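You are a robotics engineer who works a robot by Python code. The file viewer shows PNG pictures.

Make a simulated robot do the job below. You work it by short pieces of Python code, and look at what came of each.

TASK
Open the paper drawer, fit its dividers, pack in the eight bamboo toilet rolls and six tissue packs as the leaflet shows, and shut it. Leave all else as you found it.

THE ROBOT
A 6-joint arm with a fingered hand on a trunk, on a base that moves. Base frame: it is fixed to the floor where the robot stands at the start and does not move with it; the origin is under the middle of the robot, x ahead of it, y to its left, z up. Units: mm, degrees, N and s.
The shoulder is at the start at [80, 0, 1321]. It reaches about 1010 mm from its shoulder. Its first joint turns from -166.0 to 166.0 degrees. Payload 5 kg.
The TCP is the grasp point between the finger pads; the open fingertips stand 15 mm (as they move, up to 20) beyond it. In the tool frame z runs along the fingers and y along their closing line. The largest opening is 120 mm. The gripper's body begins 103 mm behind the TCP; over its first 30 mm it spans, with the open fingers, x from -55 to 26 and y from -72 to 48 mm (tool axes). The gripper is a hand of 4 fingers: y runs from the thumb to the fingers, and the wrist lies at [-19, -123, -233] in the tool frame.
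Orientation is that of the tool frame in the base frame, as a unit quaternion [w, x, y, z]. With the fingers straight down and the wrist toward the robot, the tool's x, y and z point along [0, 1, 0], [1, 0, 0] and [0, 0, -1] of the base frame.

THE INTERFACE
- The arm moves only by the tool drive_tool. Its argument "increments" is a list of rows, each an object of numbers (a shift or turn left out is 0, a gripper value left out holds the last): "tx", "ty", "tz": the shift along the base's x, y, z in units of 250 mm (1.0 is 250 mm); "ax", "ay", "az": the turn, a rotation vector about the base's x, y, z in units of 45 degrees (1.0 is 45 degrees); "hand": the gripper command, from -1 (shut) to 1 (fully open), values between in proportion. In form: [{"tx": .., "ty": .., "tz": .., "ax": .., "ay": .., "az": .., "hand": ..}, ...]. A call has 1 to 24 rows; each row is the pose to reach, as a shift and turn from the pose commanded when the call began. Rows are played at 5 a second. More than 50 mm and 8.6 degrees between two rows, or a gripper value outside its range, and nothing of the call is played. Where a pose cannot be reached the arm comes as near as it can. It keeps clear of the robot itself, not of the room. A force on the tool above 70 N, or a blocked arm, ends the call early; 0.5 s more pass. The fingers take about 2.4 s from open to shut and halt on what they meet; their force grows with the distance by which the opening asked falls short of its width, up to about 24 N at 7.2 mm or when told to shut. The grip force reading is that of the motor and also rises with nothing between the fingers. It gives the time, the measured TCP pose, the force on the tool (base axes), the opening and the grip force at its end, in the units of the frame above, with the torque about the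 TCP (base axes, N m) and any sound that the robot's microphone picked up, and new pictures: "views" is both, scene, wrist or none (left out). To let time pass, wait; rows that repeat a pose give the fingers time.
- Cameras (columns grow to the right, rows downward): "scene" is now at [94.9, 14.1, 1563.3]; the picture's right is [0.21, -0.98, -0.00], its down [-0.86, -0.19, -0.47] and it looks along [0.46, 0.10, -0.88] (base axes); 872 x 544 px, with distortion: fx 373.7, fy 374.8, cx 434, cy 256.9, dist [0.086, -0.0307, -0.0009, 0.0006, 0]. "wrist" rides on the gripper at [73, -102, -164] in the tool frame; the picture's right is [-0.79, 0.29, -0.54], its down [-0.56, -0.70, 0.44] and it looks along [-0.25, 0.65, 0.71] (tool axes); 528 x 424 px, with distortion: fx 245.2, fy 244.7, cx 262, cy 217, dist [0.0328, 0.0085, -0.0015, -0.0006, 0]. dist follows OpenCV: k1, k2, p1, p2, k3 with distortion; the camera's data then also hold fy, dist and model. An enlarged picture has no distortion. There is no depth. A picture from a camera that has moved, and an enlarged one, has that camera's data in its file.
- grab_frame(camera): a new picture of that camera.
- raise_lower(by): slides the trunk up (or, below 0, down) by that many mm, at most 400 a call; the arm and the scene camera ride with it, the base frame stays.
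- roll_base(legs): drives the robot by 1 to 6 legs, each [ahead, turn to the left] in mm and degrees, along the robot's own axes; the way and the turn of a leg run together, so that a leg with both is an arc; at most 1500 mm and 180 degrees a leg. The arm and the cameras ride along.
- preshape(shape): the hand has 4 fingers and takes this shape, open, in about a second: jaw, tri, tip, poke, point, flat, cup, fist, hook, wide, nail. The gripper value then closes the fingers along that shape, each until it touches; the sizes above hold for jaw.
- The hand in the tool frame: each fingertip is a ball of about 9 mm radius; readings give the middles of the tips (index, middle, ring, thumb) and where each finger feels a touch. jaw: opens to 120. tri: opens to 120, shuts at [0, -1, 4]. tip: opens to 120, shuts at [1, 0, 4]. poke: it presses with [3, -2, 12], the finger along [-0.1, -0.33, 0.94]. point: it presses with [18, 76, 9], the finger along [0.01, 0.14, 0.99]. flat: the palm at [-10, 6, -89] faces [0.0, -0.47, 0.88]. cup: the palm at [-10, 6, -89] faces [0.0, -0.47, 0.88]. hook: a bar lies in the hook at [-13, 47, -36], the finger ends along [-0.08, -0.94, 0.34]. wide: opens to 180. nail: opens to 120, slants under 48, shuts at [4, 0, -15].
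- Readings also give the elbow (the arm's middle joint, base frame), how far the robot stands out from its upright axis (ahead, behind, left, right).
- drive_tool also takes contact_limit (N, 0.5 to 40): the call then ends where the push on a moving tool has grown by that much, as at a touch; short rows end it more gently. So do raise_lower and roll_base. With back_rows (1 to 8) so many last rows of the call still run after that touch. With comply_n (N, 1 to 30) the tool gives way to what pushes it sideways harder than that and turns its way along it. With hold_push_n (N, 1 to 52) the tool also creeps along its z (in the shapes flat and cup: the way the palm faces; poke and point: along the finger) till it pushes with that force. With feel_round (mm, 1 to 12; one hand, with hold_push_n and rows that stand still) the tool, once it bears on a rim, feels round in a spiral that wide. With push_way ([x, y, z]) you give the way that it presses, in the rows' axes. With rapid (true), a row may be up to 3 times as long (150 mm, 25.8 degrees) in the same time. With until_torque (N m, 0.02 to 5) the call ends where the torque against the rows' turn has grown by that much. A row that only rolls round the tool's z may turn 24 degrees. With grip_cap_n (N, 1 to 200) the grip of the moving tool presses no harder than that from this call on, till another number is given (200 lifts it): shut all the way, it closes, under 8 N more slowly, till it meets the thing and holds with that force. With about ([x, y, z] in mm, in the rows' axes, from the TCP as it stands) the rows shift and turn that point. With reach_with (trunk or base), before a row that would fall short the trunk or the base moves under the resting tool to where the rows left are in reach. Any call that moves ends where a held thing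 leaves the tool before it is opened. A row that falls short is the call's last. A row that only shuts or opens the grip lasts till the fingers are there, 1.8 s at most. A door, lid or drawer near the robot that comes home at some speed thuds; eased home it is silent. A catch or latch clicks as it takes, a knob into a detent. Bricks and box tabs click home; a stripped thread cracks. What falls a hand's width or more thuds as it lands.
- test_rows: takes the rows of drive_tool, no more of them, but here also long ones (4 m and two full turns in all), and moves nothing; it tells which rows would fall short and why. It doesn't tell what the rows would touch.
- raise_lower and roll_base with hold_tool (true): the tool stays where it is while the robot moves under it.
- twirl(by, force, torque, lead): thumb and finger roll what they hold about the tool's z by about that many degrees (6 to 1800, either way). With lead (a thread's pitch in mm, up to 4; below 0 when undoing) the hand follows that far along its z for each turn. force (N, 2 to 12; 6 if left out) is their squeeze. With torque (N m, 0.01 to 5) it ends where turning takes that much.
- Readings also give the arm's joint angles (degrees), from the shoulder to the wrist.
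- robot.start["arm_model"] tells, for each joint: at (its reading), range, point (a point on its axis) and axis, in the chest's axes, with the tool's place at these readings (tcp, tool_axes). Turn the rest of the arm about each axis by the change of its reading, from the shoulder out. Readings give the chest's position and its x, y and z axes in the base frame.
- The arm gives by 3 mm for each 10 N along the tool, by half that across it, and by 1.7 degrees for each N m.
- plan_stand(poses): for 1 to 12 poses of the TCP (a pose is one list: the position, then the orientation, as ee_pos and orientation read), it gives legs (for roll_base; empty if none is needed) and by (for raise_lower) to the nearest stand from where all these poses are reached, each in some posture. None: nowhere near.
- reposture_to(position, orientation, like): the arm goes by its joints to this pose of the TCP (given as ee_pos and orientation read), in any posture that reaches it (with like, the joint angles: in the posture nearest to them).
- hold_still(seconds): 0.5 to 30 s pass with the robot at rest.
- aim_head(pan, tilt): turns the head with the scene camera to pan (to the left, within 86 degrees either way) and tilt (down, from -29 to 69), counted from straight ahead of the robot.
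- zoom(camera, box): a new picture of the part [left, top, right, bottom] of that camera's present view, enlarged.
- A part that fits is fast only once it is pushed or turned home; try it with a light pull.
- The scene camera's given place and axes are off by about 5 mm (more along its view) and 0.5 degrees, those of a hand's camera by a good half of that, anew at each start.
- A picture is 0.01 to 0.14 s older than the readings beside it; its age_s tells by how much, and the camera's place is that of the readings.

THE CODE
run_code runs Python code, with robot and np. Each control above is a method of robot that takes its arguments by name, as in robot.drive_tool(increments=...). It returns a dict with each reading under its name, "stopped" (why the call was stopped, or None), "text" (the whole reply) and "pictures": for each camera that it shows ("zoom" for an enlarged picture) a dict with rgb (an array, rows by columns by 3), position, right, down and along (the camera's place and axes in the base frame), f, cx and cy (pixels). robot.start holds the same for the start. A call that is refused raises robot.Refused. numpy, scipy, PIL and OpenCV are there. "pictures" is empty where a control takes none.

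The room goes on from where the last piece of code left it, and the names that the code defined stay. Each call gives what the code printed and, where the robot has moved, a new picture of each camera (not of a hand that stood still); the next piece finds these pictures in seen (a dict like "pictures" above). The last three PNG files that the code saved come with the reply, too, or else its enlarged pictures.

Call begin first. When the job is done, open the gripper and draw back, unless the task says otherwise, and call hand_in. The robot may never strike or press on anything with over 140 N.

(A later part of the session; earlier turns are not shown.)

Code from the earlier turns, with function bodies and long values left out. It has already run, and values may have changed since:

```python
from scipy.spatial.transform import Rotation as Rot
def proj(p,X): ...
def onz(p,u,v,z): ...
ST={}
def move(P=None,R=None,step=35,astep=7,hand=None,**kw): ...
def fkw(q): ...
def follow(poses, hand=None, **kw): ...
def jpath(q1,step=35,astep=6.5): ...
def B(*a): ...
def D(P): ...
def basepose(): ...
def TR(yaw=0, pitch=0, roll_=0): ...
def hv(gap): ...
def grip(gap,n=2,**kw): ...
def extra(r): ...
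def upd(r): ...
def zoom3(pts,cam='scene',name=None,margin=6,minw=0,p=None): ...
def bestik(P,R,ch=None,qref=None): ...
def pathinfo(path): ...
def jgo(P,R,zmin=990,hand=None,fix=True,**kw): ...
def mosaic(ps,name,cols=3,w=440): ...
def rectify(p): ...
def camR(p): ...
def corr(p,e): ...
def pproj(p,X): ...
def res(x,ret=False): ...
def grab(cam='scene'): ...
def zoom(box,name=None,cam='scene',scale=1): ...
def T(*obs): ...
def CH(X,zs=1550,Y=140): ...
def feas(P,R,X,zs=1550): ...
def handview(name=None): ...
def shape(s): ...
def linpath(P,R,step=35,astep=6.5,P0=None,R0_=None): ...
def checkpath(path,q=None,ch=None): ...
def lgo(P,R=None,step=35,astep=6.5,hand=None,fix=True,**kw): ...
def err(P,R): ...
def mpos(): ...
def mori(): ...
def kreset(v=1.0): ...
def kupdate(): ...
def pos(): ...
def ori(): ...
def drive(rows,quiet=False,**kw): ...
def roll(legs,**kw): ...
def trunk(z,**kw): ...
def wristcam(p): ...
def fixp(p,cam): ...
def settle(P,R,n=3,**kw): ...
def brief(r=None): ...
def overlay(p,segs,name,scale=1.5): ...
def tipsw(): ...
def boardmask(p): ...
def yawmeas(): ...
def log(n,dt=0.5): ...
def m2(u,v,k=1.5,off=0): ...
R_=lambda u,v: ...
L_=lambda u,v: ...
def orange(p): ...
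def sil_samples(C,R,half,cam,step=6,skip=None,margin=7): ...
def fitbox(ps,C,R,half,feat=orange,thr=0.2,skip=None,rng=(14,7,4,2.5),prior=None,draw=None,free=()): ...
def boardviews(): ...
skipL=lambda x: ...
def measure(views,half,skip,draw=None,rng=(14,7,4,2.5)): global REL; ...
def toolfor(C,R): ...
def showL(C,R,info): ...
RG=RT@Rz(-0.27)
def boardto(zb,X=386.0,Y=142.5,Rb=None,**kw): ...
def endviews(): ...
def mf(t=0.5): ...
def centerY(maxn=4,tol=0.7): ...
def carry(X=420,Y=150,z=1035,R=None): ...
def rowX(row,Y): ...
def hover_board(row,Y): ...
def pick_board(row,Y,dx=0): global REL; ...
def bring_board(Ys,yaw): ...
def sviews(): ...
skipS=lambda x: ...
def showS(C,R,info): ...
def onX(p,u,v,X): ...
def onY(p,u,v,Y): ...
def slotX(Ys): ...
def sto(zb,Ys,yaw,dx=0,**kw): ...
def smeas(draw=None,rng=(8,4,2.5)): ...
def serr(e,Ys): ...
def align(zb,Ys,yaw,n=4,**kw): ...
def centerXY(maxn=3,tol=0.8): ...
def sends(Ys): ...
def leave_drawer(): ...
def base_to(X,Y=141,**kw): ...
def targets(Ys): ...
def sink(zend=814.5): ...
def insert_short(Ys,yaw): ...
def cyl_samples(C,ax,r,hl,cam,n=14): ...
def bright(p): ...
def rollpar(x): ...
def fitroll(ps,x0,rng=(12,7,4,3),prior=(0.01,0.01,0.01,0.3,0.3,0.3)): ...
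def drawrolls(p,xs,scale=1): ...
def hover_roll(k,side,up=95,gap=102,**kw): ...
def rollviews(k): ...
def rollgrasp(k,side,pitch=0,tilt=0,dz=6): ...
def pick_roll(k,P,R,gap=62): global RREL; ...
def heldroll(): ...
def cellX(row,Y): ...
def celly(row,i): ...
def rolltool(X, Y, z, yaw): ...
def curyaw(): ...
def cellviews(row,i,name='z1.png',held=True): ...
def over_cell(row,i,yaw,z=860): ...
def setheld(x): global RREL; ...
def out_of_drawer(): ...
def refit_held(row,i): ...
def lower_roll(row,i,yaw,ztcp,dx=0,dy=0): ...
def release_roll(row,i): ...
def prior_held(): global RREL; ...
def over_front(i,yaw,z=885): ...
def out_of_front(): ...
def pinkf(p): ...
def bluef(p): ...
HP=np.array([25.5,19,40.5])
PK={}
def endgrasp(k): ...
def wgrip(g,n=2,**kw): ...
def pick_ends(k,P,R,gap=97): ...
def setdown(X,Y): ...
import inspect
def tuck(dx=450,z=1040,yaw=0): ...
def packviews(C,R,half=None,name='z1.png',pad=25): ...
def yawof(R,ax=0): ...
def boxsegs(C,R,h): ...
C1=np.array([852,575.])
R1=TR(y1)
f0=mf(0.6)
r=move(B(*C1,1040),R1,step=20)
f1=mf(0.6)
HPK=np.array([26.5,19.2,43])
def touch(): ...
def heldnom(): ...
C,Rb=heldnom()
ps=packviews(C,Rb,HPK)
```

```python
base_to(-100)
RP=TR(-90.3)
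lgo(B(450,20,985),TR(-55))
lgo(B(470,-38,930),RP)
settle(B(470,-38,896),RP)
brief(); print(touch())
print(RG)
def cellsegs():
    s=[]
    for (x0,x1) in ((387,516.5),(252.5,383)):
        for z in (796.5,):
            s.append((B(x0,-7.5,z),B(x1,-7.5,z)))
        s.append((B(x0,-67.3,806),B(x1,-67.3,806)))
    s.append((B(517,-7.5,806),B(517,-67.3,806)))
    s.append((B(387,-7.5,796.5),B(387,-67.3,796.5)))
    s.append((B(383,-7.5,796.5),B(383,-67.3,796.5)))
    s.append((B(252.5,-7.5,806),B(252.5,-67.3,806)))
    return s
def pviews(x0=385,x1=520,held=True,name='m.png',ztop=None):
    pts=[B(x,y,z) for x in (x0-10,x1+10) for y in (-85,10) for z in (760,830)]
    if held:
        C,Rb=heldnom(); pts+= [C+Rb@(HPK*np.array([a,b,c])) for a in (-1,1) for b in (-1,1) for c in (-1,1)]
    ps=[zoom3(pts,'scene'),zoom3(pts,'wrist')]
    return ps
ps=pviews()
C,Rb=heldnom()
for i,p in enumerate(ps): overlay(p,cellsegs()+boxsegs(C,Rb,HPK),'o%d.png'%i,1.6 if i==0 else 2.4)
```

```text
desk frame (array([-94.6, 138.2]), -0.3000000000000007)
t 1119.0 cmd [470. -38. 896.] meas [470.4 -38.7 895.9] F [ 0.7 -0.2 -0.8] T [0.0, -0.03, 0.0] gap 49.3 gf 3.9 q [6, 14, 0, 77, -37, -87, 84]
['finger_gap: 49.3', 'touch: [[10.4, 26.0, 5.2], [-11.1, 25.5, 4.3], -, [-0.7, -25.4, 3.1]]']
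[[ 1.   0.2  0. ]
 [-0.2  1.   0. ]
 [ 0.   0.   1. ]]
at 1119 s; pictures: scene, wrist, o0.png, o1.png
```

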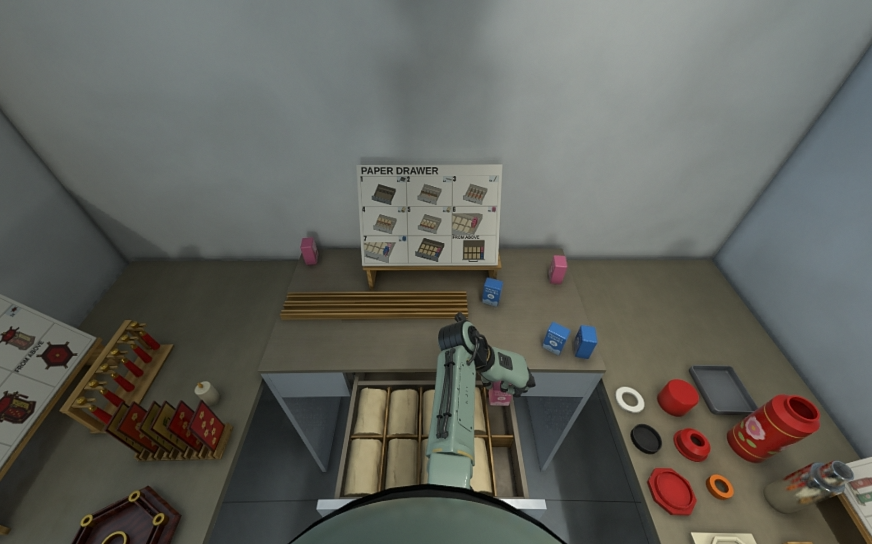

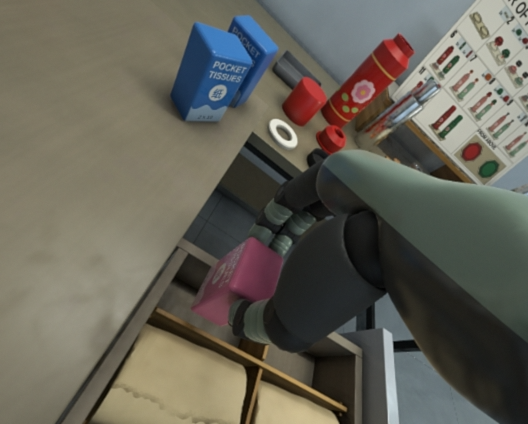

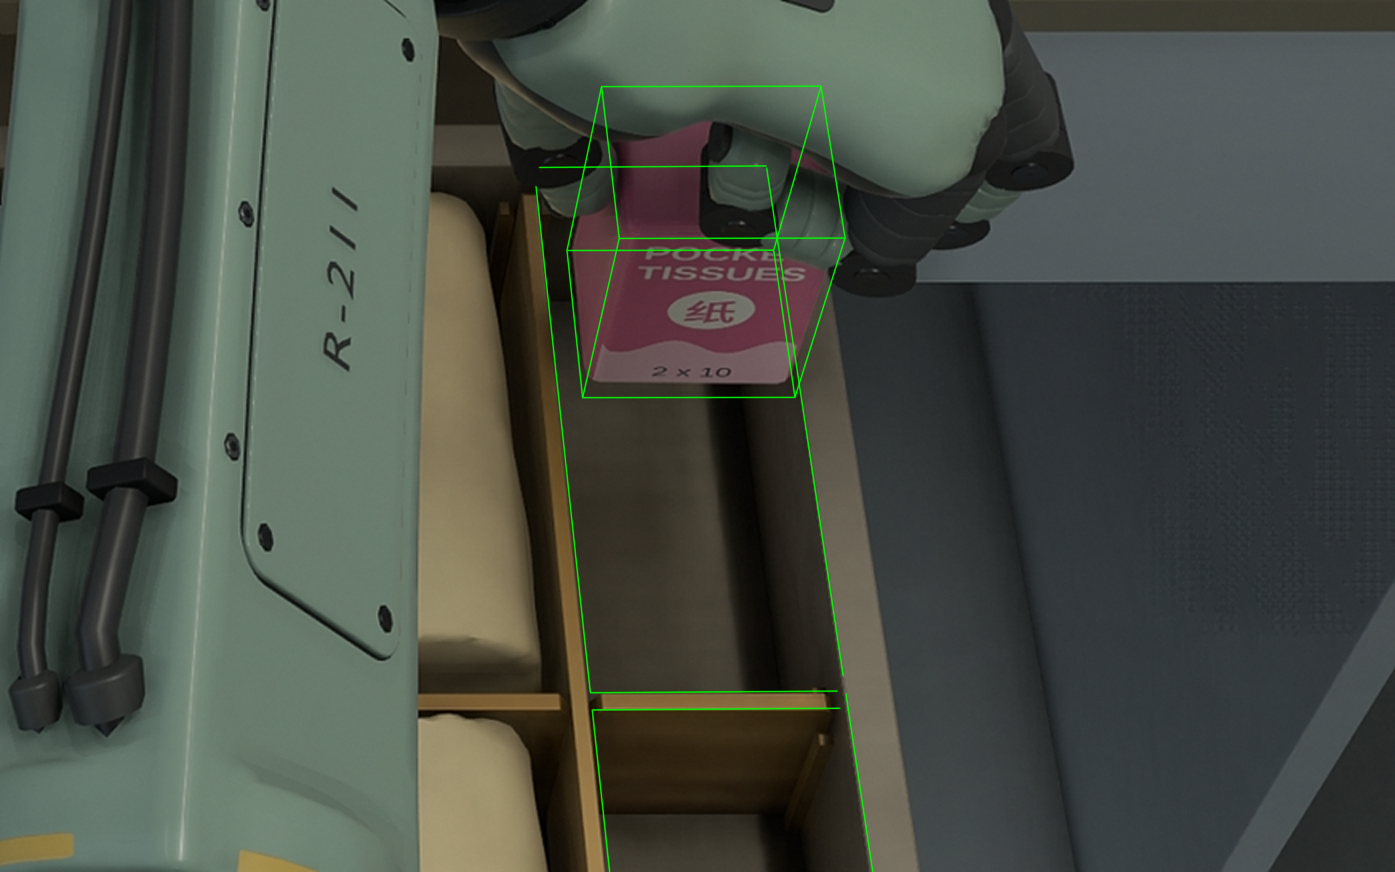

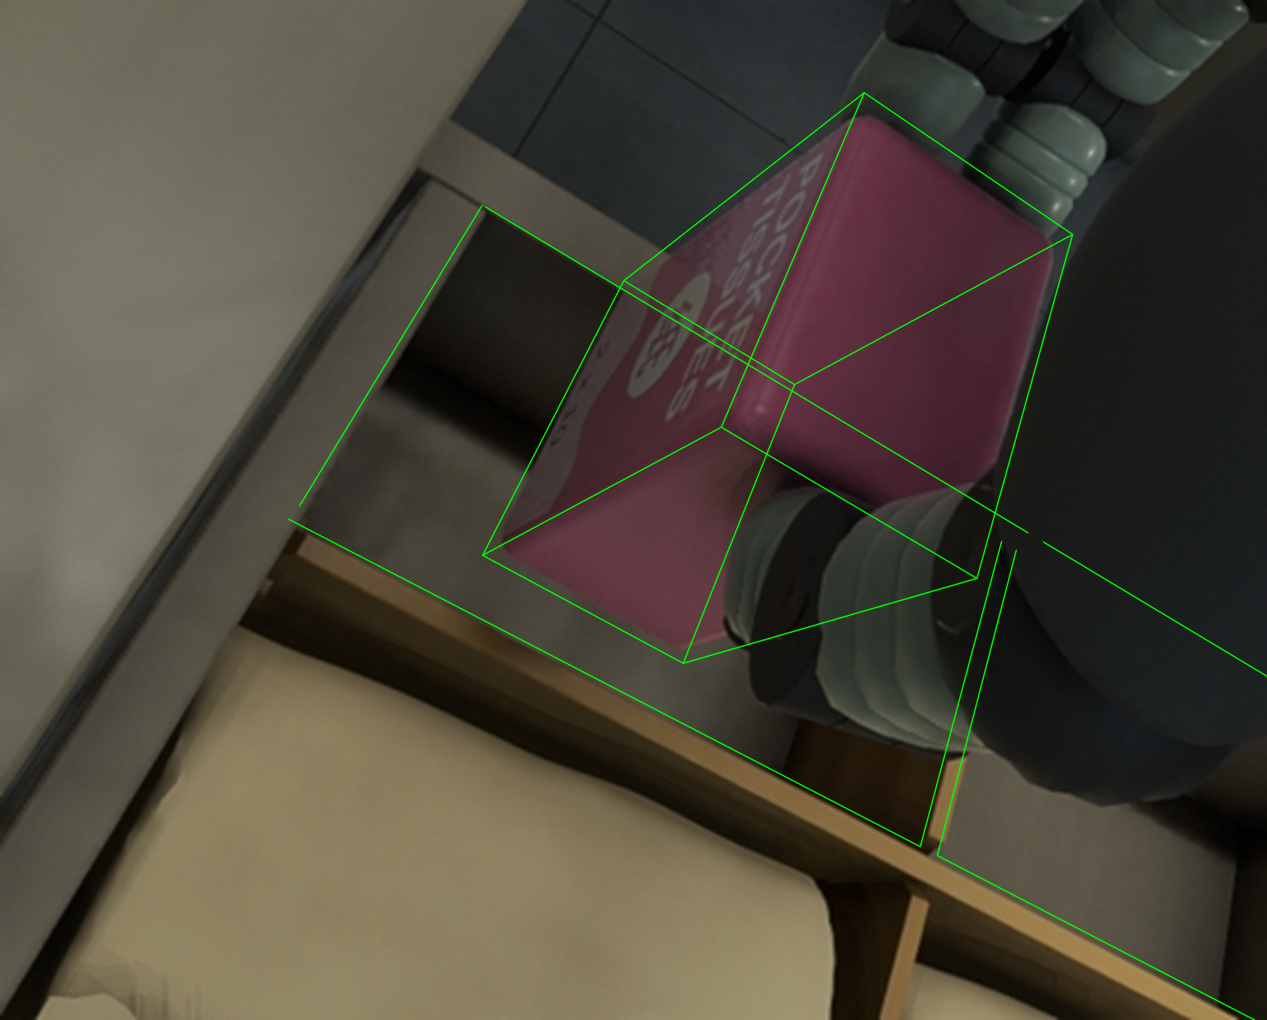

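```python
def cy(X): return -37.4-0.0047*(X-385)
r=move(B(475,cy(475),826),RP,step=8,contact_limit=2.5)
print(r['stopped']); brief(); print(touch())
if not r['stopped']:
    r=move(B(495,cy(495)-0.5,823),RP,step=4,contact_limit=2)
    print(r['stopped']); brief(); print(touch(), mf(0.5))
ps=pviews()
C,Rb=heldnom()
for i,p in enumerate(ps): overlay(p,cellsegs()+boxsegs(C,Rb,HPK),'o%d.png'%i,1.4 if i==0 else 2.0)
```

```text
None
t 1122.2 cmd [475.2 -37.9 825.9] meas [476.  -38.1 825.4] F [-0.7 -0.   0.2] T [0.01, -0.03, -0.04] gap 49.3 gf 3.8 q [6, 17, 0, 60, -38, -76, 93]
['finger_gap: 49.3', 'touch: [[11.4, 26.3, 5.2], [-11.4, 26.4, 5.0], -, [0.5, -26.6, 3.3]]']
None
t 1123.8 cmd [495.  -38.4 823. ] meas [495.  -38.2 823.1] F [-0.4  0.6 -0.2] T [-0.01, 0.03, 0.04] gap 48.9 gf 3.7 q [6, 21, 0, 54, -38, -74, 95]
['finger_gap: 48.9', 'touch: [[10.9, 26.0, 4.4], [-10.7, 26.3, 3.4], -, [-0.6, -26.0, 3.3]]'] [-0.3 -0.2 -0.8]
at 1124 s; pictures: scene, wrist, o0.png, o1.png
```

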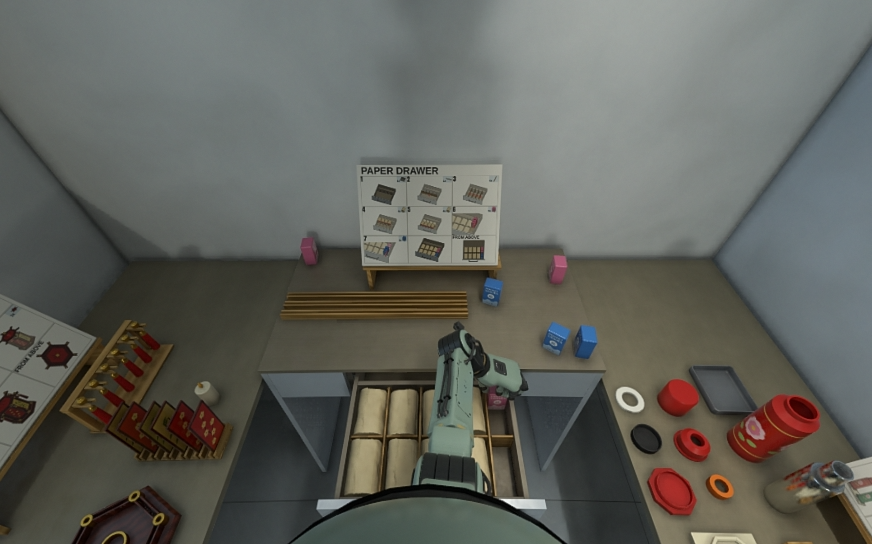

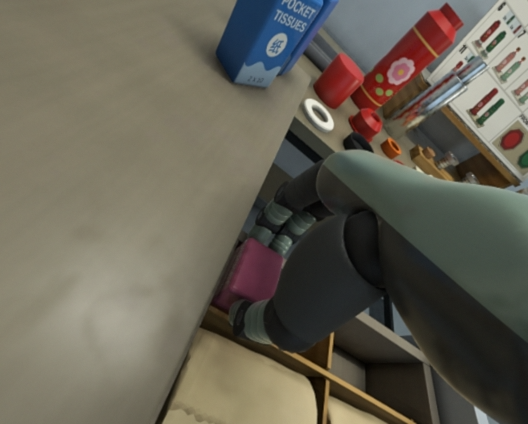

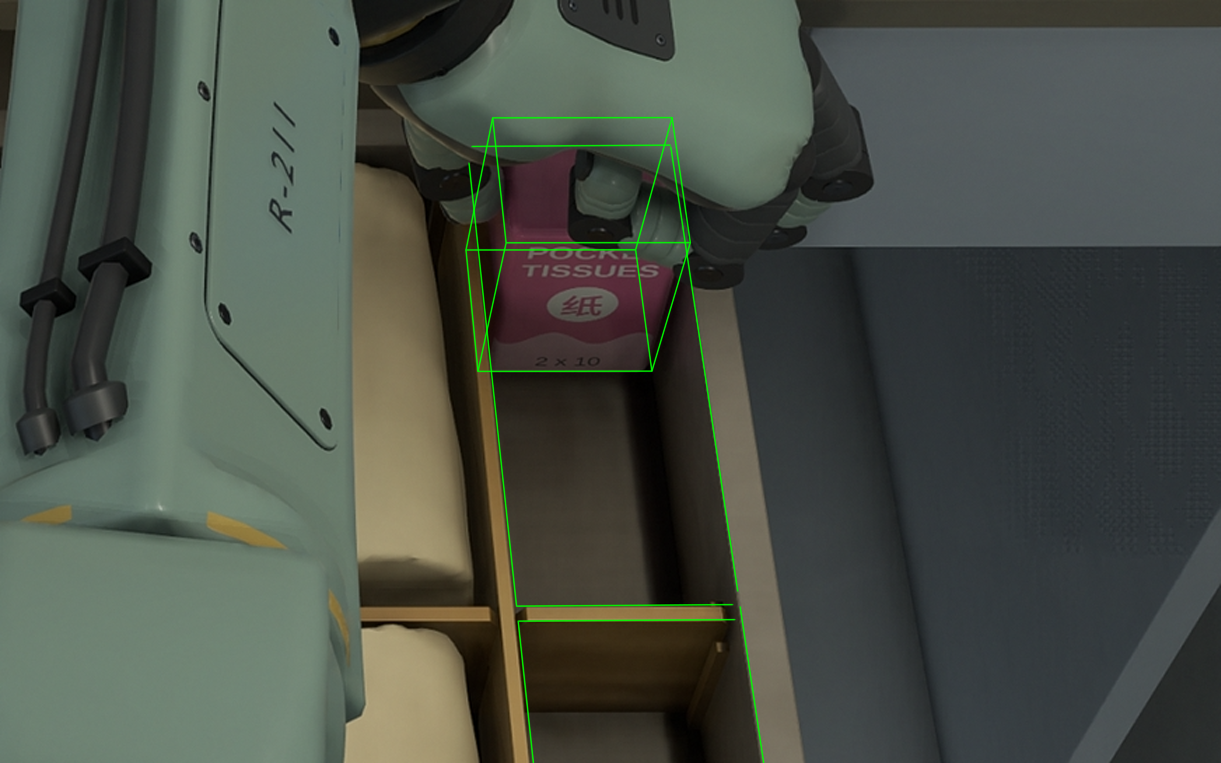

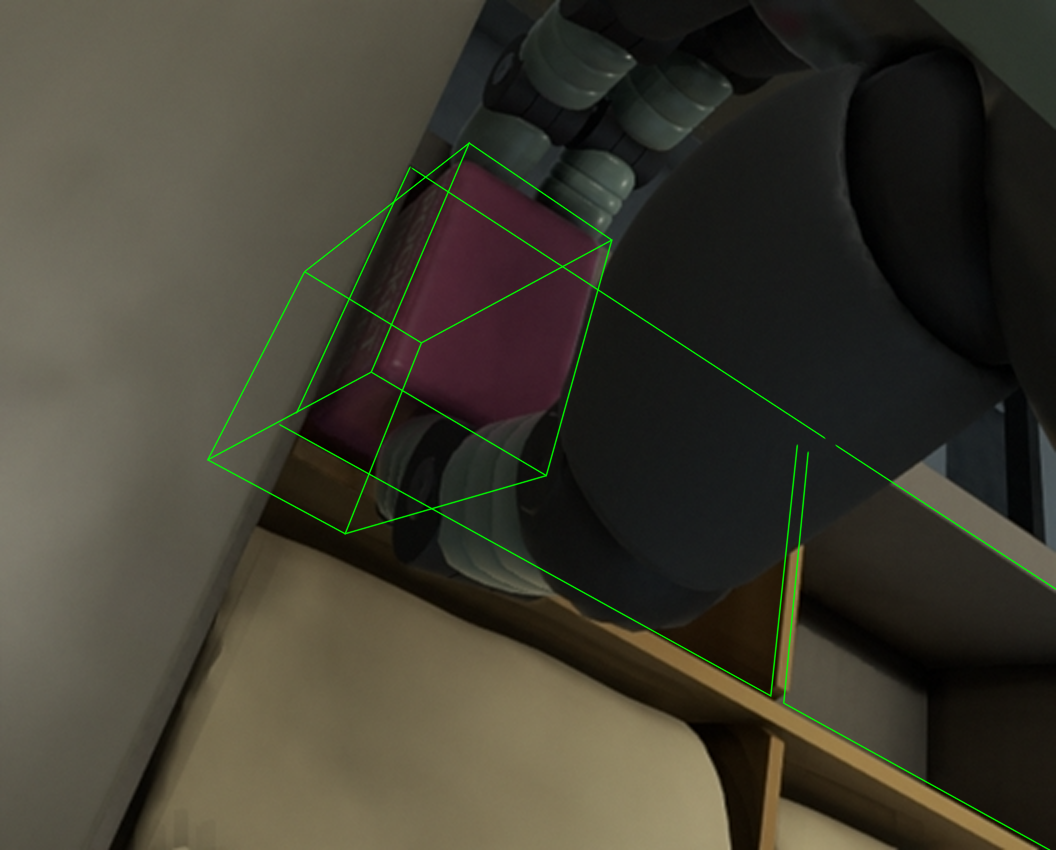

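```python
r=move(B(493.5,cy(495)-0.5,821),RP,step=2,contact_limit=2)
print(r['stopped']); brief(); print(touch())
r=grip(56,3); print(extra(r), touch())
r=grip(64,2); print(extra(r), touch())
P=D(pos())
move(B(P[0]-3,P[1],850),RP,step=10)
lgo(B(440,-30,915),RP)
ps=pviews(held=False)
mosaic(ps,'m.png',2,760)
```

```text
None
t 1125.1 cmd [493.5 -38.5 821.1] meas [493.5 -39.2 821.4] F [ 0.7 -0.1 -0.8] T [0.01, 0.01, 0.0] gap 48.9 gf 3.8 q [6, 21, 0, 54, -38, -74, 95]
['finger_gap: 48.9', 'touch: [[11.1, 26.4, 4.9], [-11.6, 26.1, 3.5], -, [0.5, -26.1, 3.4]]']
[] ['finger_gap: 54.9']
[] ['finger_gap: 61.3']
at 1130 s; pictures: scene, wrist, m.png
```

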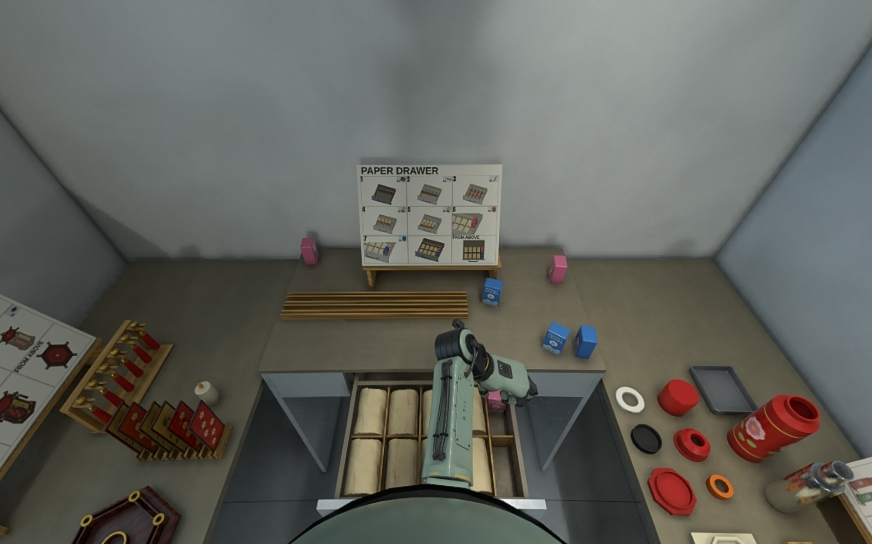

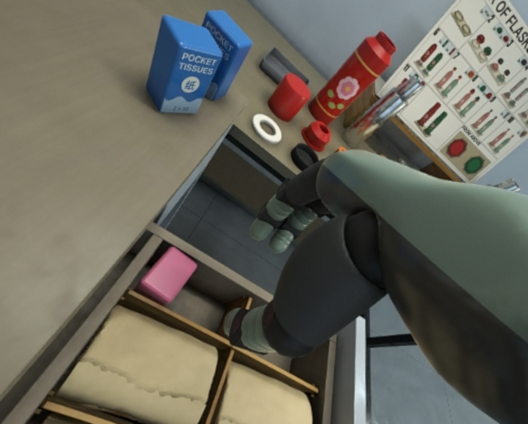

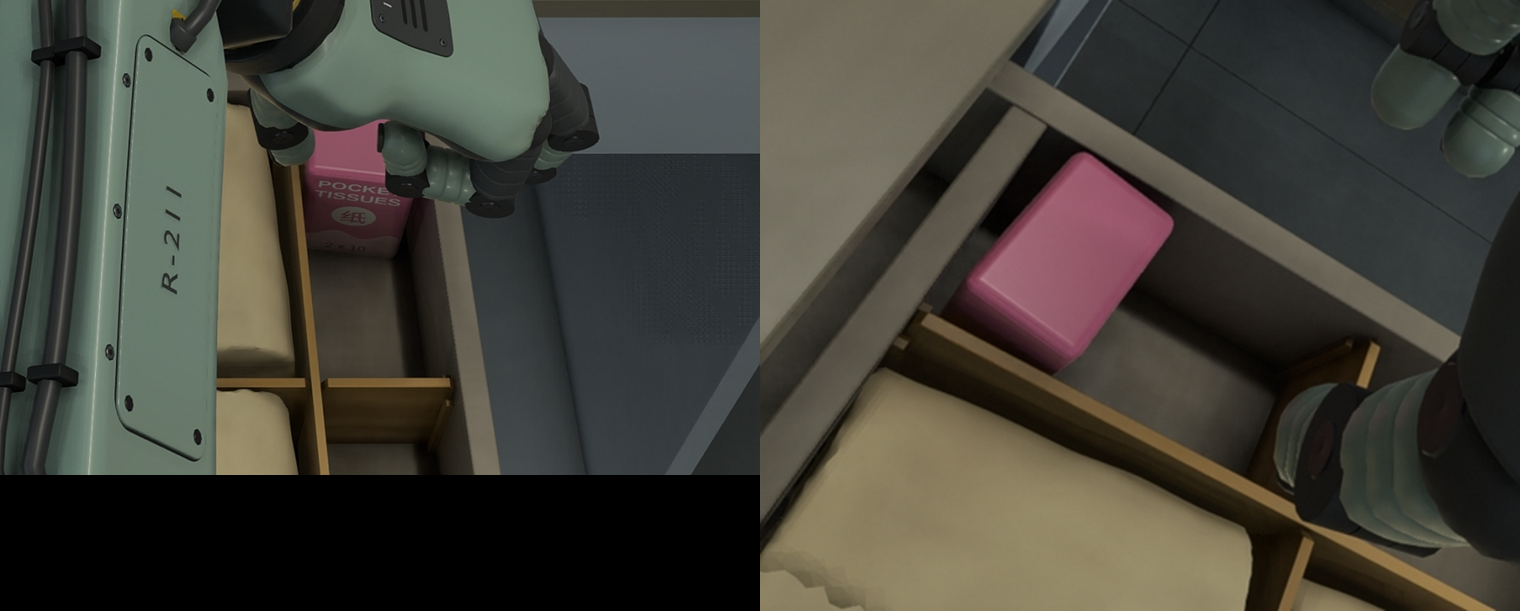

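```python
p=ps[1]; s=p['rgb'].shape[1]/760
for uv in [(322,150),(416,222),(322,345),(205,278)]:
    print(np.round(D(onz(p,np.array(uv)*s,810)),1))
for uv in [(286,126),(170,312),(610,342)]:
    print(np.round(D(onz(p,np.array(uv)*s,806 if uv[0]==286 else 796.5)),1))
```

```text
Traceback (most recent call last):
  File "code127", line 3, in <module>
    print(np.round(D(onz(p,np.array(uv)*s,810)),1))
                     ~~~^^^^^^^^^^^^^^^^^^^^^^
TypeError: onz() missing 1 required positional argument: 'z'
at 1130 s; pictures: none, as the robot has not moved
```

```python
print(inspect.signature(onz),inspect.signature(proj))
for uv in [(322,150),(416,222),(322,345),(205,278)]:
    print(np.round(D(onz(p,uv[0]*s,uv[1]*s,810)),1))
for uv in [(286,126),(170,312),(610,342)]:
    print(np.round(D(onz(p,uv[0]*s,uv[1]*s,806 if uv[0]==286 else 796.5)),1))
```

```text
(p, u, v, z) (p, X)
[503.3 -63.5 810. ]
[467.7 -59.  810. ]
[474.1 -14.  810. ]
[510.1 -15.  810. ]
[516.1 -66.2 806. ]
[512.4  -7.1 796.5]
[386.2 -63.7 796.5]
at 1130 s; pictures: none, as the robot has not moved
```

```python
lgo(B(440,20,985),TR(-55))
tuck()
base_to(190)
grip(76,2)
lgo(B(740,-220,1050),TR(-7))
lgo(B(860,-277,1012),TR(-7))
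settle(B(860,-277,1010),TR(-7))
brief()
def fitpack(k,feat,thr,draw='z1.png'):
    ps=packviews(*PK[k])
    out=fitbox(ps,*PK[k],HP,feat=feat,thr=thr,free=(0,1,2),draw=draw)
    c=D(out[0]); print(k,np.round(c,1),'top',round(c[2]+out[2][2],1),'yaw',round(yawof(out[1]),1),np.round(out[2],1),out[3], 'up',np.round(D(out[1][:,2]),3))
    return c,yawof(out[1])
c3,y3=fitpack('p3',pinkf,0.11)
```

```text
desk frame (array([188.2, 140.1]), -0.3000000000000007)
t 1148.1 cmd [ 860.3 -276.9 1010. ] meas [ 861.5 -276.1 1010.2] F [ 0.2 -0.3  0.5] T [0.05, 0.03, 0.01] gap 73.9 gf 0.1 q [42, 38, 0, 56, 23, -64, -40]
p3 [ 861.9 -270.5  917.8] top 950.5 yaw -7.1 [25.1 16.5 32.7] [(69, 0.2), (75, 0.15)] up [ 0. -0.  1.]
at 1148 s; pictures: scene, wrist, z1.png
```

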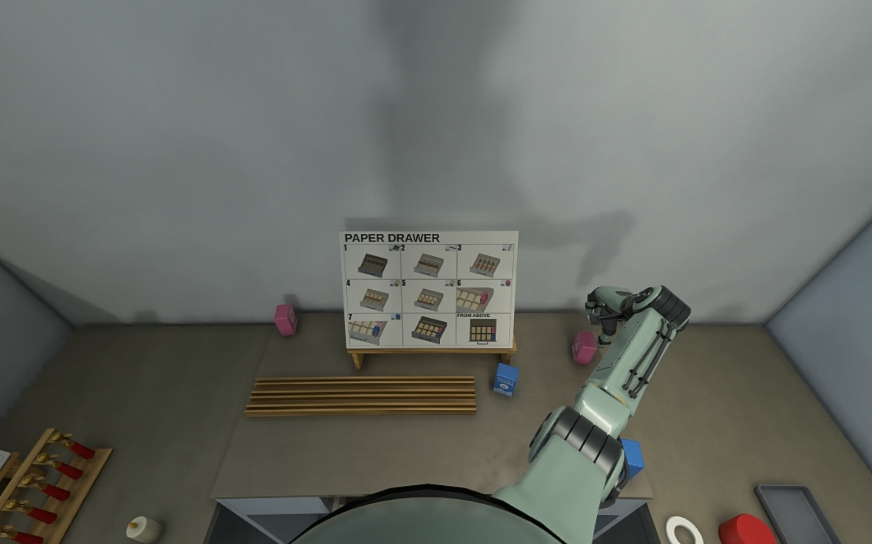

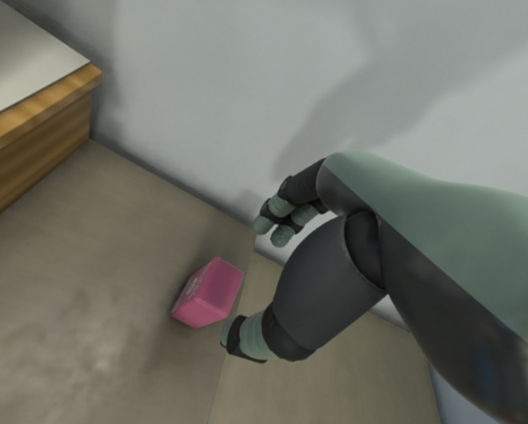

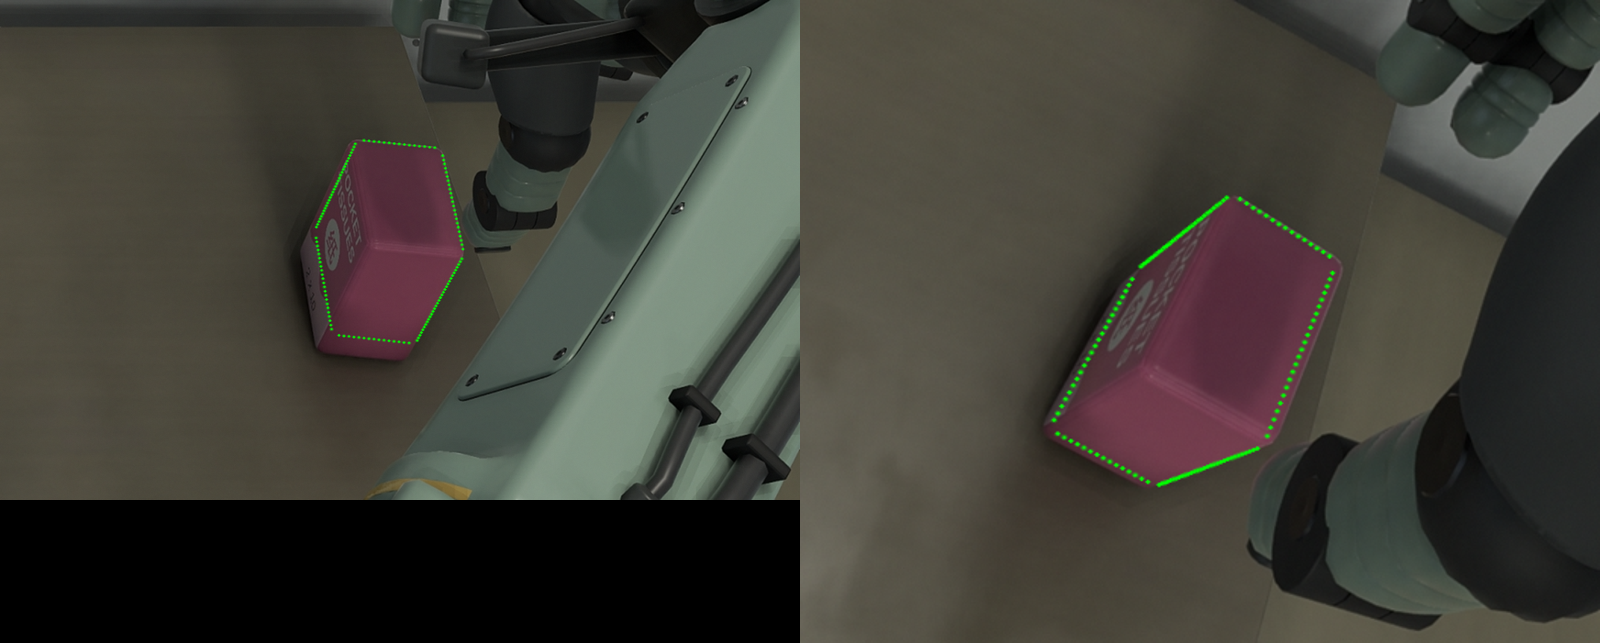

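```python
from scipy.spatial import ConvexHull
from scipy.ndimage import map_coordinates, gaussian_filter
from scipy.optimize import least_squares
import cv2
RAD=3.5
def packR(yaw,tx=0,ty=0):
    a=np.radians(yaw); 
    ex=B(np.cos(a),np.sin(a),0)-B(0,0,0); ez=np.array([0,0,1.]); R=np.stack([ex,np.cross(ez,ex),ez],1)
    return R@Rot.from_rotvec(np.radians([tx,ty,0])).as_matrix()
SG=np.array([(a,b,c) for a in (-1,1) for b in (-1,1) for c in (-1,1)],float)
def chroma(p,col):
    im=np.asarray(p['rgb']).astype(float); s=im.sum(2)+30
    f=(im[...,0]-im[...,1])/s if col=='p' else (im[...,2]-im[...,0])/s
    return gaussian_filter(f,0.8)
def hull_edges(p,C,R,h):
    P=C+(SG*(h-RAD))@R.T; uv=np.array([proj(p,x) for x in P]).reshape(-1,2)
    v=ConvexHull(uv).vertices
    return [(v[i],v[(i+1)%len(v)]) for i in range(len(v))]
def edge_pts(p,C,R,h,i,j,ts):
    P=C+(SG*(h-RAD))@R.T
    X=P[i][None]*(1-ts[:,None])+P[j][None]*ts[:,None]
    uv=np.array([proj(p,x) for x in X]).reshape(-1,2)
    a=np.ravel(proj(p,P[i])); b=np.ravel(proj(p,P[j])); t=(b-a)/np.linalg.norm(b-a); n=np.array([t[1],-t[0]])
    if n@(a-np.ravel(proj(p,C)))<0: n=-n
    k=p['f']/((X-np.array(p['position']))@np.array(p['along']))
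    return uv+n*(RAD*k)[:,None],n,k
def fitrb(ps,x0,col,h=np.array([26,19,42.5]),zc=903.5,free=(0,1,2),bottom=False,draw='z1.png',rngs=(9,5,3,2),thr=0.05):
    # x: X,Y,yaw,dz,dhx,dhy,tx,ty
    x=np.zeros(8); x[:3]=x0; Fs=[chroma(p,col) for p in ps]; ts=np.linspace(0.08,0.92,12); free=list(free)
    def pose(x): return B(x[0],x[1],zc+x[3]),packR(x[2],x[6],x[7]),h+np.array([x[4],x[5],0])
    for rg in rngs:
        obs=[]
        for pi,(p,F) in enumerate(zip(ps,Fs)):
            C,R,hh=pose(x)
            for i,j in hull_edges(p,C,R,hh):
                if not bottom and SG[i][2]<0 and SG[j][2]<0: continue
                uv,n,k=edge_pts(p,C,R,hh,i,j,ts); got=[]
                for m in range(len(ts)):
                    ss=np.arange(-rg,rg+.01,0.2); pts=uv[m]+n*(ss*k[m])[:,None]
                    if pts.min()<1 or pts[:,0].max()>F.shape[1]-2 or pts[:,1].max()>F.shape[0]-2: continue
                    f=map_coordinates(F,[pts[:,1],pts[:,0]],order=1)
                    d=f[:-6]-f[6:]; b=np.argmax(d)
                    if d[b]>thr and 0<b<len(d)-1 and f[-1]<0.6*f[b]: got.append((m,uv[m]+n*ss[b+3]*k[m]))
                if got: obs.append((pi,i,j,np.array([g[0] for g in got]),np.array([g[1] for g in got])))
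        def res(z):
            y=x.copy(); y[free]=z; C,R,hh=pose(y); o=[]
            for pi,i,j,m,q in obs:
                uv,n,k=edge_pts(ps[pi],C,R,hh,i,j,ts[m]); o.append(((q-uv)@n)/k)
            return np.concatenate(o)
        r=least_squares(res,x[free],loss='cauchy',f_scale=0.5); x[free]=r.x
    C,R,hh=pose(x)
    if draw:
        ims=[]
        for pi,p in enumerate(ps):
            im=np.ascontiguousarray(np.asarray(p['rgb']).astype(np.uint8)).copy()
            for i,j in hull_edges(p,C,R,hh):
                for u in edge_pts(p,C,R,hh,i,j,np.linspace(0,1,14))[0]: cv2.circle(im,(int(u[0]*16),int(u[1]*16)),16,(0,255,0),-1,cv2.LINE_AA,4)
            q=dict(p); q['rgb']=im; ims.append(q)
        mosaic(ims,draw,2,760)
    print('fit',np.round(x,1),'n',len(r.fun),'med',round(float(np.median(abs(r.fun))),2))
    return x
ps=packviews(*PK['p3'])
fitrb(ps[:1],(866,-275,-7),'p',draw=None)
fitrb(ps[1:],(866,-275,-7),'p',draw=None,free=(0,1,2,4,5))
x3=fitrb(ps[1:],(866,-275,-7),'p',draw=None)
fitrb(ps,x3[:3],'p')
```

```text
fit [ 865.9 -272.1   -6.5    0.     0.     0.     0.     0. ] n 46 med 0.01
fit [ 865.1 -273.9   -6.6    0.     0.    -0.2    0.     0. ] n 47 med 0.0
fit [ 865.1 -273.8   -7.1    0.     0.     0.     0.     0. ] n 47 med 0.01
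fit [ 865.2 -273.9   -7.     0.     0.     0.     0.     0. ] n 63 med 0.14
at 1148 s; pictures: z1.png
```

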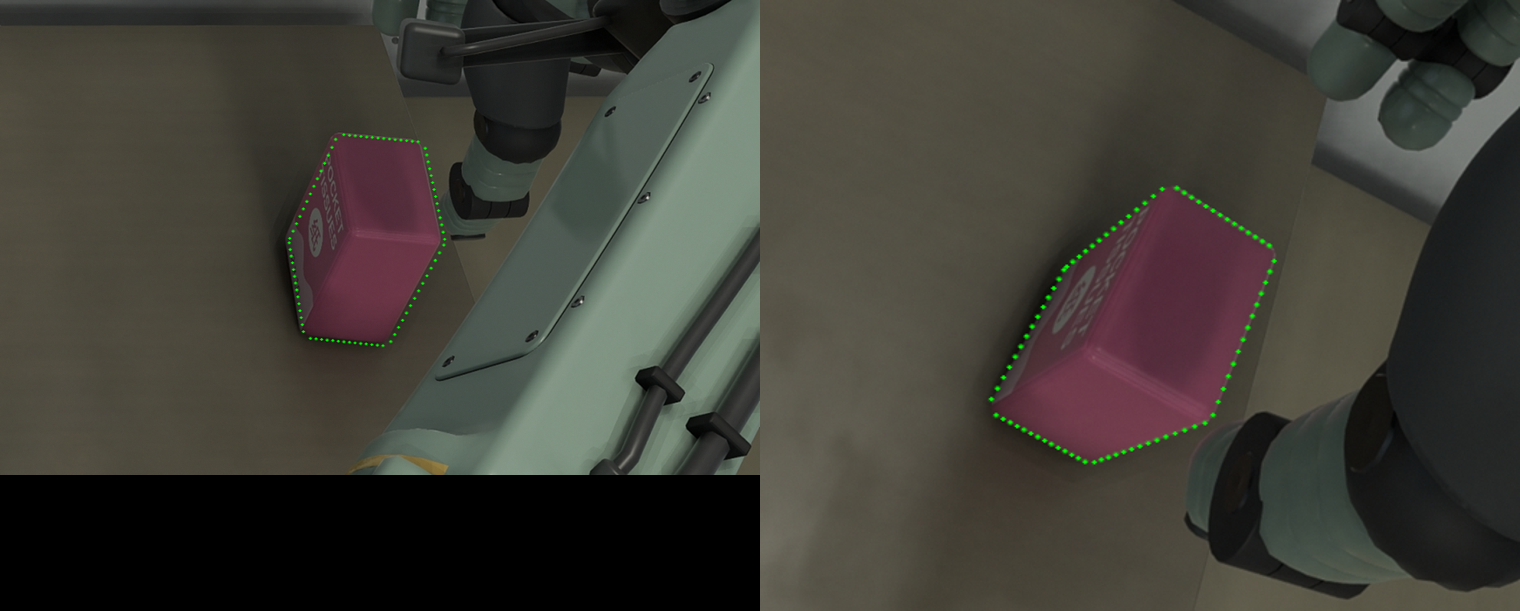

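```python
def pickpack(x,flip=0,zup=1042,z=940.5,gap0=None):
    R=TR(x[2]+flip); c=x[:2]
    move(B(*c,975),R)
    r=move(B(*c,z),R,step=10,contact_limit=3)
    if r['stopped']: print('STOP',r['stopped']); brief(); return False
    grip(57,2,grip_cap_n=4)
    move(B(*c,z),R)
    grip(51,2,grip_cap_n=4)
    r=grip(47,4,grip_cap_n=4); brief(); print(touch(),extra(r))
    move(B(*c,960),R,step=8)
    r=lgo(B(*c,zup),R,step=20); brief(); print(touch(),extra(r))
    return True
HPK=np.array([26,19,42.5])
pickpack(x3)
C,Rb=heldnom()
ps=packviews(C,Rb,HPK)
ov=[overlay(p,boxsegs(C,Rb,HPK),'o%d.png'%i,1) for i,p in enumerate(ps)]
```

```text
t 1154.4 cmd [ 865.1 -273.8  940.5] meas [ 864.4 -273.1  940. ] F [-0.6 -0.4  0.1] T [0.02, 0.03, 0.0] gap 49.4 gf 3.8 q [41, 41, 0, 39, 26, -51, -46]
['finger_gap: 49.4', 'touch: [[11.3, 25.7, 4.1], [-11.7, 26.4, 3.7], -, [0.4, -25.9, 2.8]]'] []
t 1157.0 cmd [ 865.1 -273.8 1042. ] meas [ 865.  -274.1 1042. ] F [ 0.3 -0.2 -1.8] T [0.01, -0.01, 0.03] gap 48.1 gf 4.1 q [41, 39, 0, 61, 21, -69, -36]
['finger_gap: 48.1', 'touch: [[11.2, 26.7, 5.0], [-11.5, 25.8, 4.2], -, [0.4, -26.8, 3.6]]'] []
at 1157 s; pictures: scene, wrist, o0.png, o1.png
```

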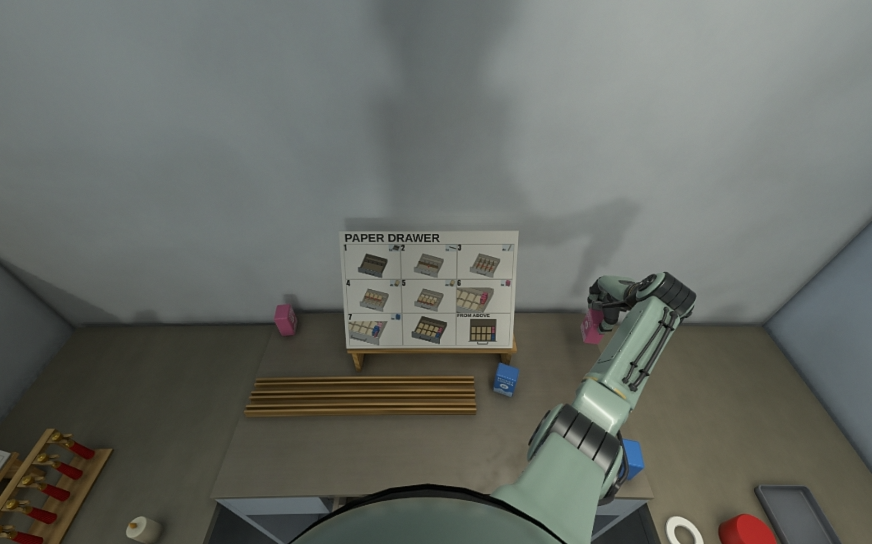

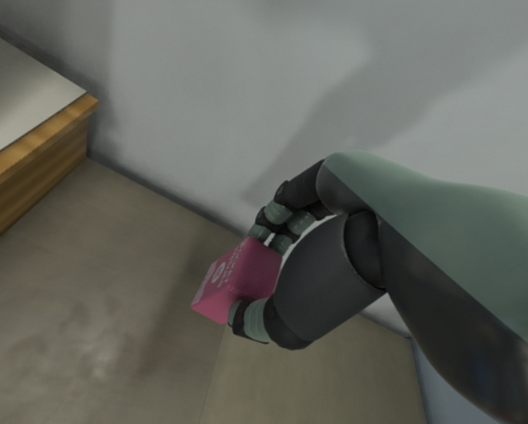

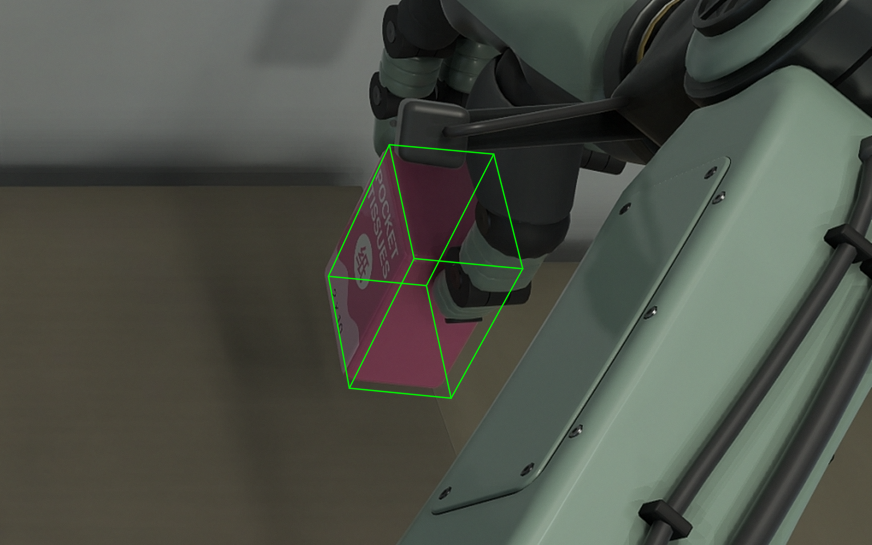

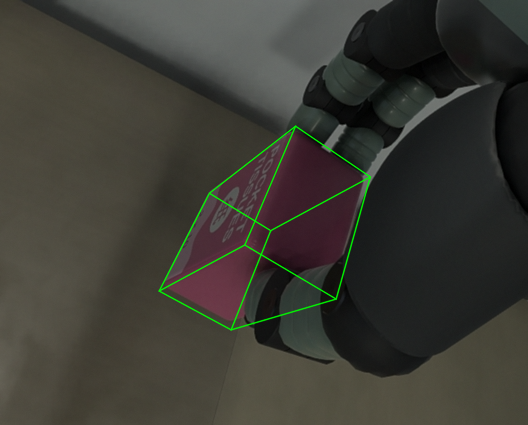

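```python
lgo(B(715,-250,1060),TR(-5))
lgo(B(660,141,1055),TR(0))
base_to(-100)
lgo(B(440,20,985),TR(-55))
lgo(B(432,-38,930),RP)
settle(B(432,cy(432),900),RP)
brief(); print(touch())
def show(held=True,x0=385,x1=520):
    ps=pviews(x0,x1,held=held)
    C,Rb=heldnom()
    for i,p in enumerate(ps): overlay(p,cellsegs()+(boxsegs(C,Rb,HPK) if held else []),'o%d.png'%i,1.3 if i==0 else 1.9)
    return ps
ps=show()
```

```text
desk frame (array([-95.9, 138.3]), -0.20000000000000107)
  [kf jump] [ 4.5 -0.2 -1.4] [ 0.2  0.2 -0.1]
t 1171.9 cmd [432.  -37.6 900. ] meas [430.2 -38.1 898.2] F [-0.4  0.8 -0.3] T [0.04, -0.03, 0.02] gap 49.5 gf 3.6 q [7, 8, 0, 86, -37, -89, 82]
['finger_gap: 49.5', 'touch: [[11.9, 25.9, 3.9], [-11.1, 25.8, 4.3], -, [0.5, -25.7, 3.1]]']
at 1172 s; pictures: scene, wrist, o0.png, o1.png
```

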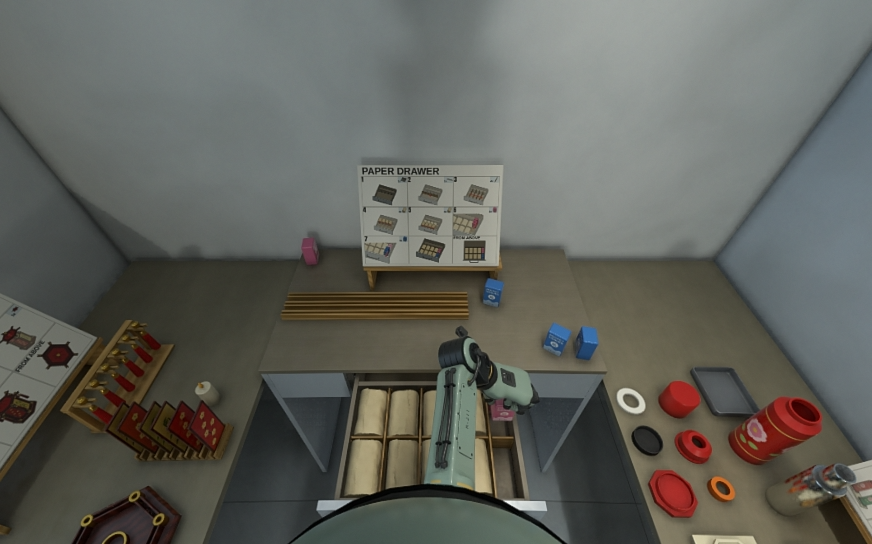

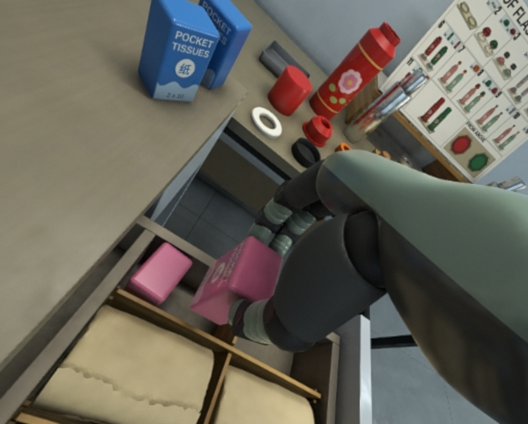

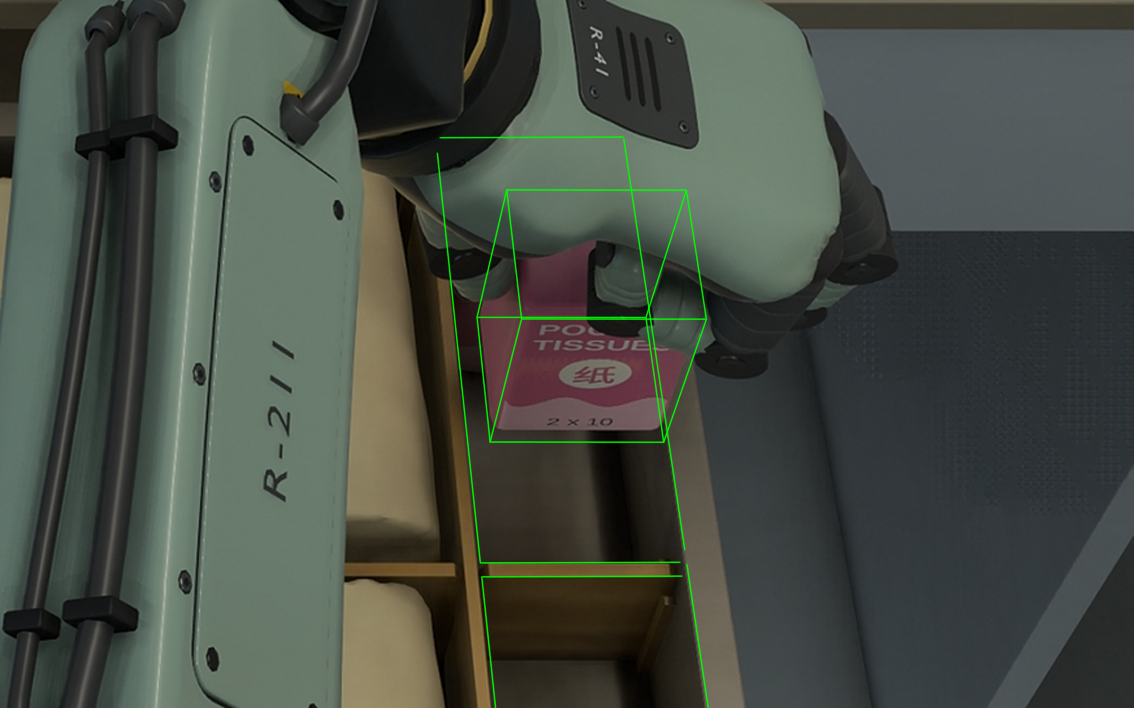

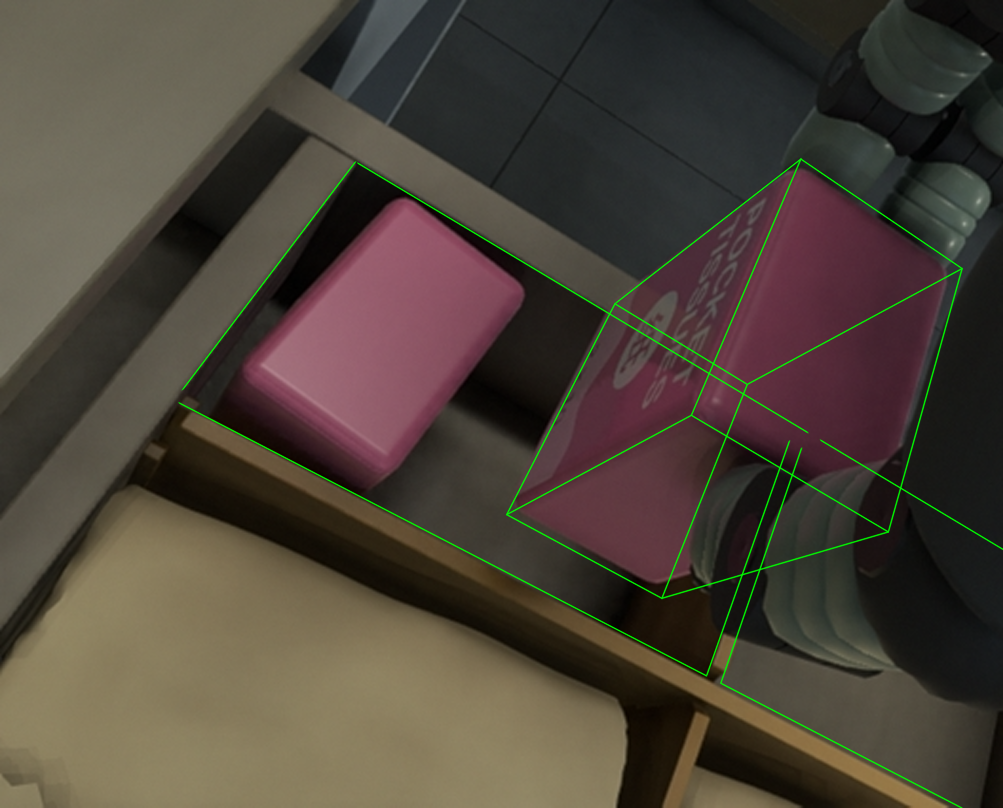

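```python
r=move(B(432,cy(432),823),RP,step=8,contact_limit=2.5)
print(r['stopped']); brief(); print(touch())
if not r['stopped']:
    r=move(B(454.5,cy(455),821.5),RP,step=3,contact_limit=1.5)
    print(r['stopped']); brief(); print(touch(), mf(0.5))
ps=show()
```

```text
None
t 1175.4 cmd [431.8 -37.7 823.3] meas [431.  -37.9 824.7] F [ 0.6  0.2 -0.6] T [0.0, -0.01, 0.0] gap 50.0 gf 4.1 q [7, 9, 0, 70, -38, -78, 91]
['finger_gap: 50.0', 'touch: [[11.1, 25.6, 3.4], [-10.7, 25.9, 4.0], -, [0.5, -25.6, 3.4]]']
None
t 1177.4 cmd [454.3 -37.7 821.4] meas [453.6 -37.6 820.7] F [-0.3  0.2  0.8] T [-0.01, -0.01, -0.03] gap 50.0 gf 3.8 q [7, 13, 0, 65, -38, -76, 92]
['finger_gap: 50.0', 'touch: [[10.6, 26.1, 3.2], [-10.3, 25.2, 3.8], -, [0.4, -26.6, 3.1]]'] [-0.   0.3 -0.1]
at 1178 s; pictures: scene, wrist, o0.png, o1.png
```

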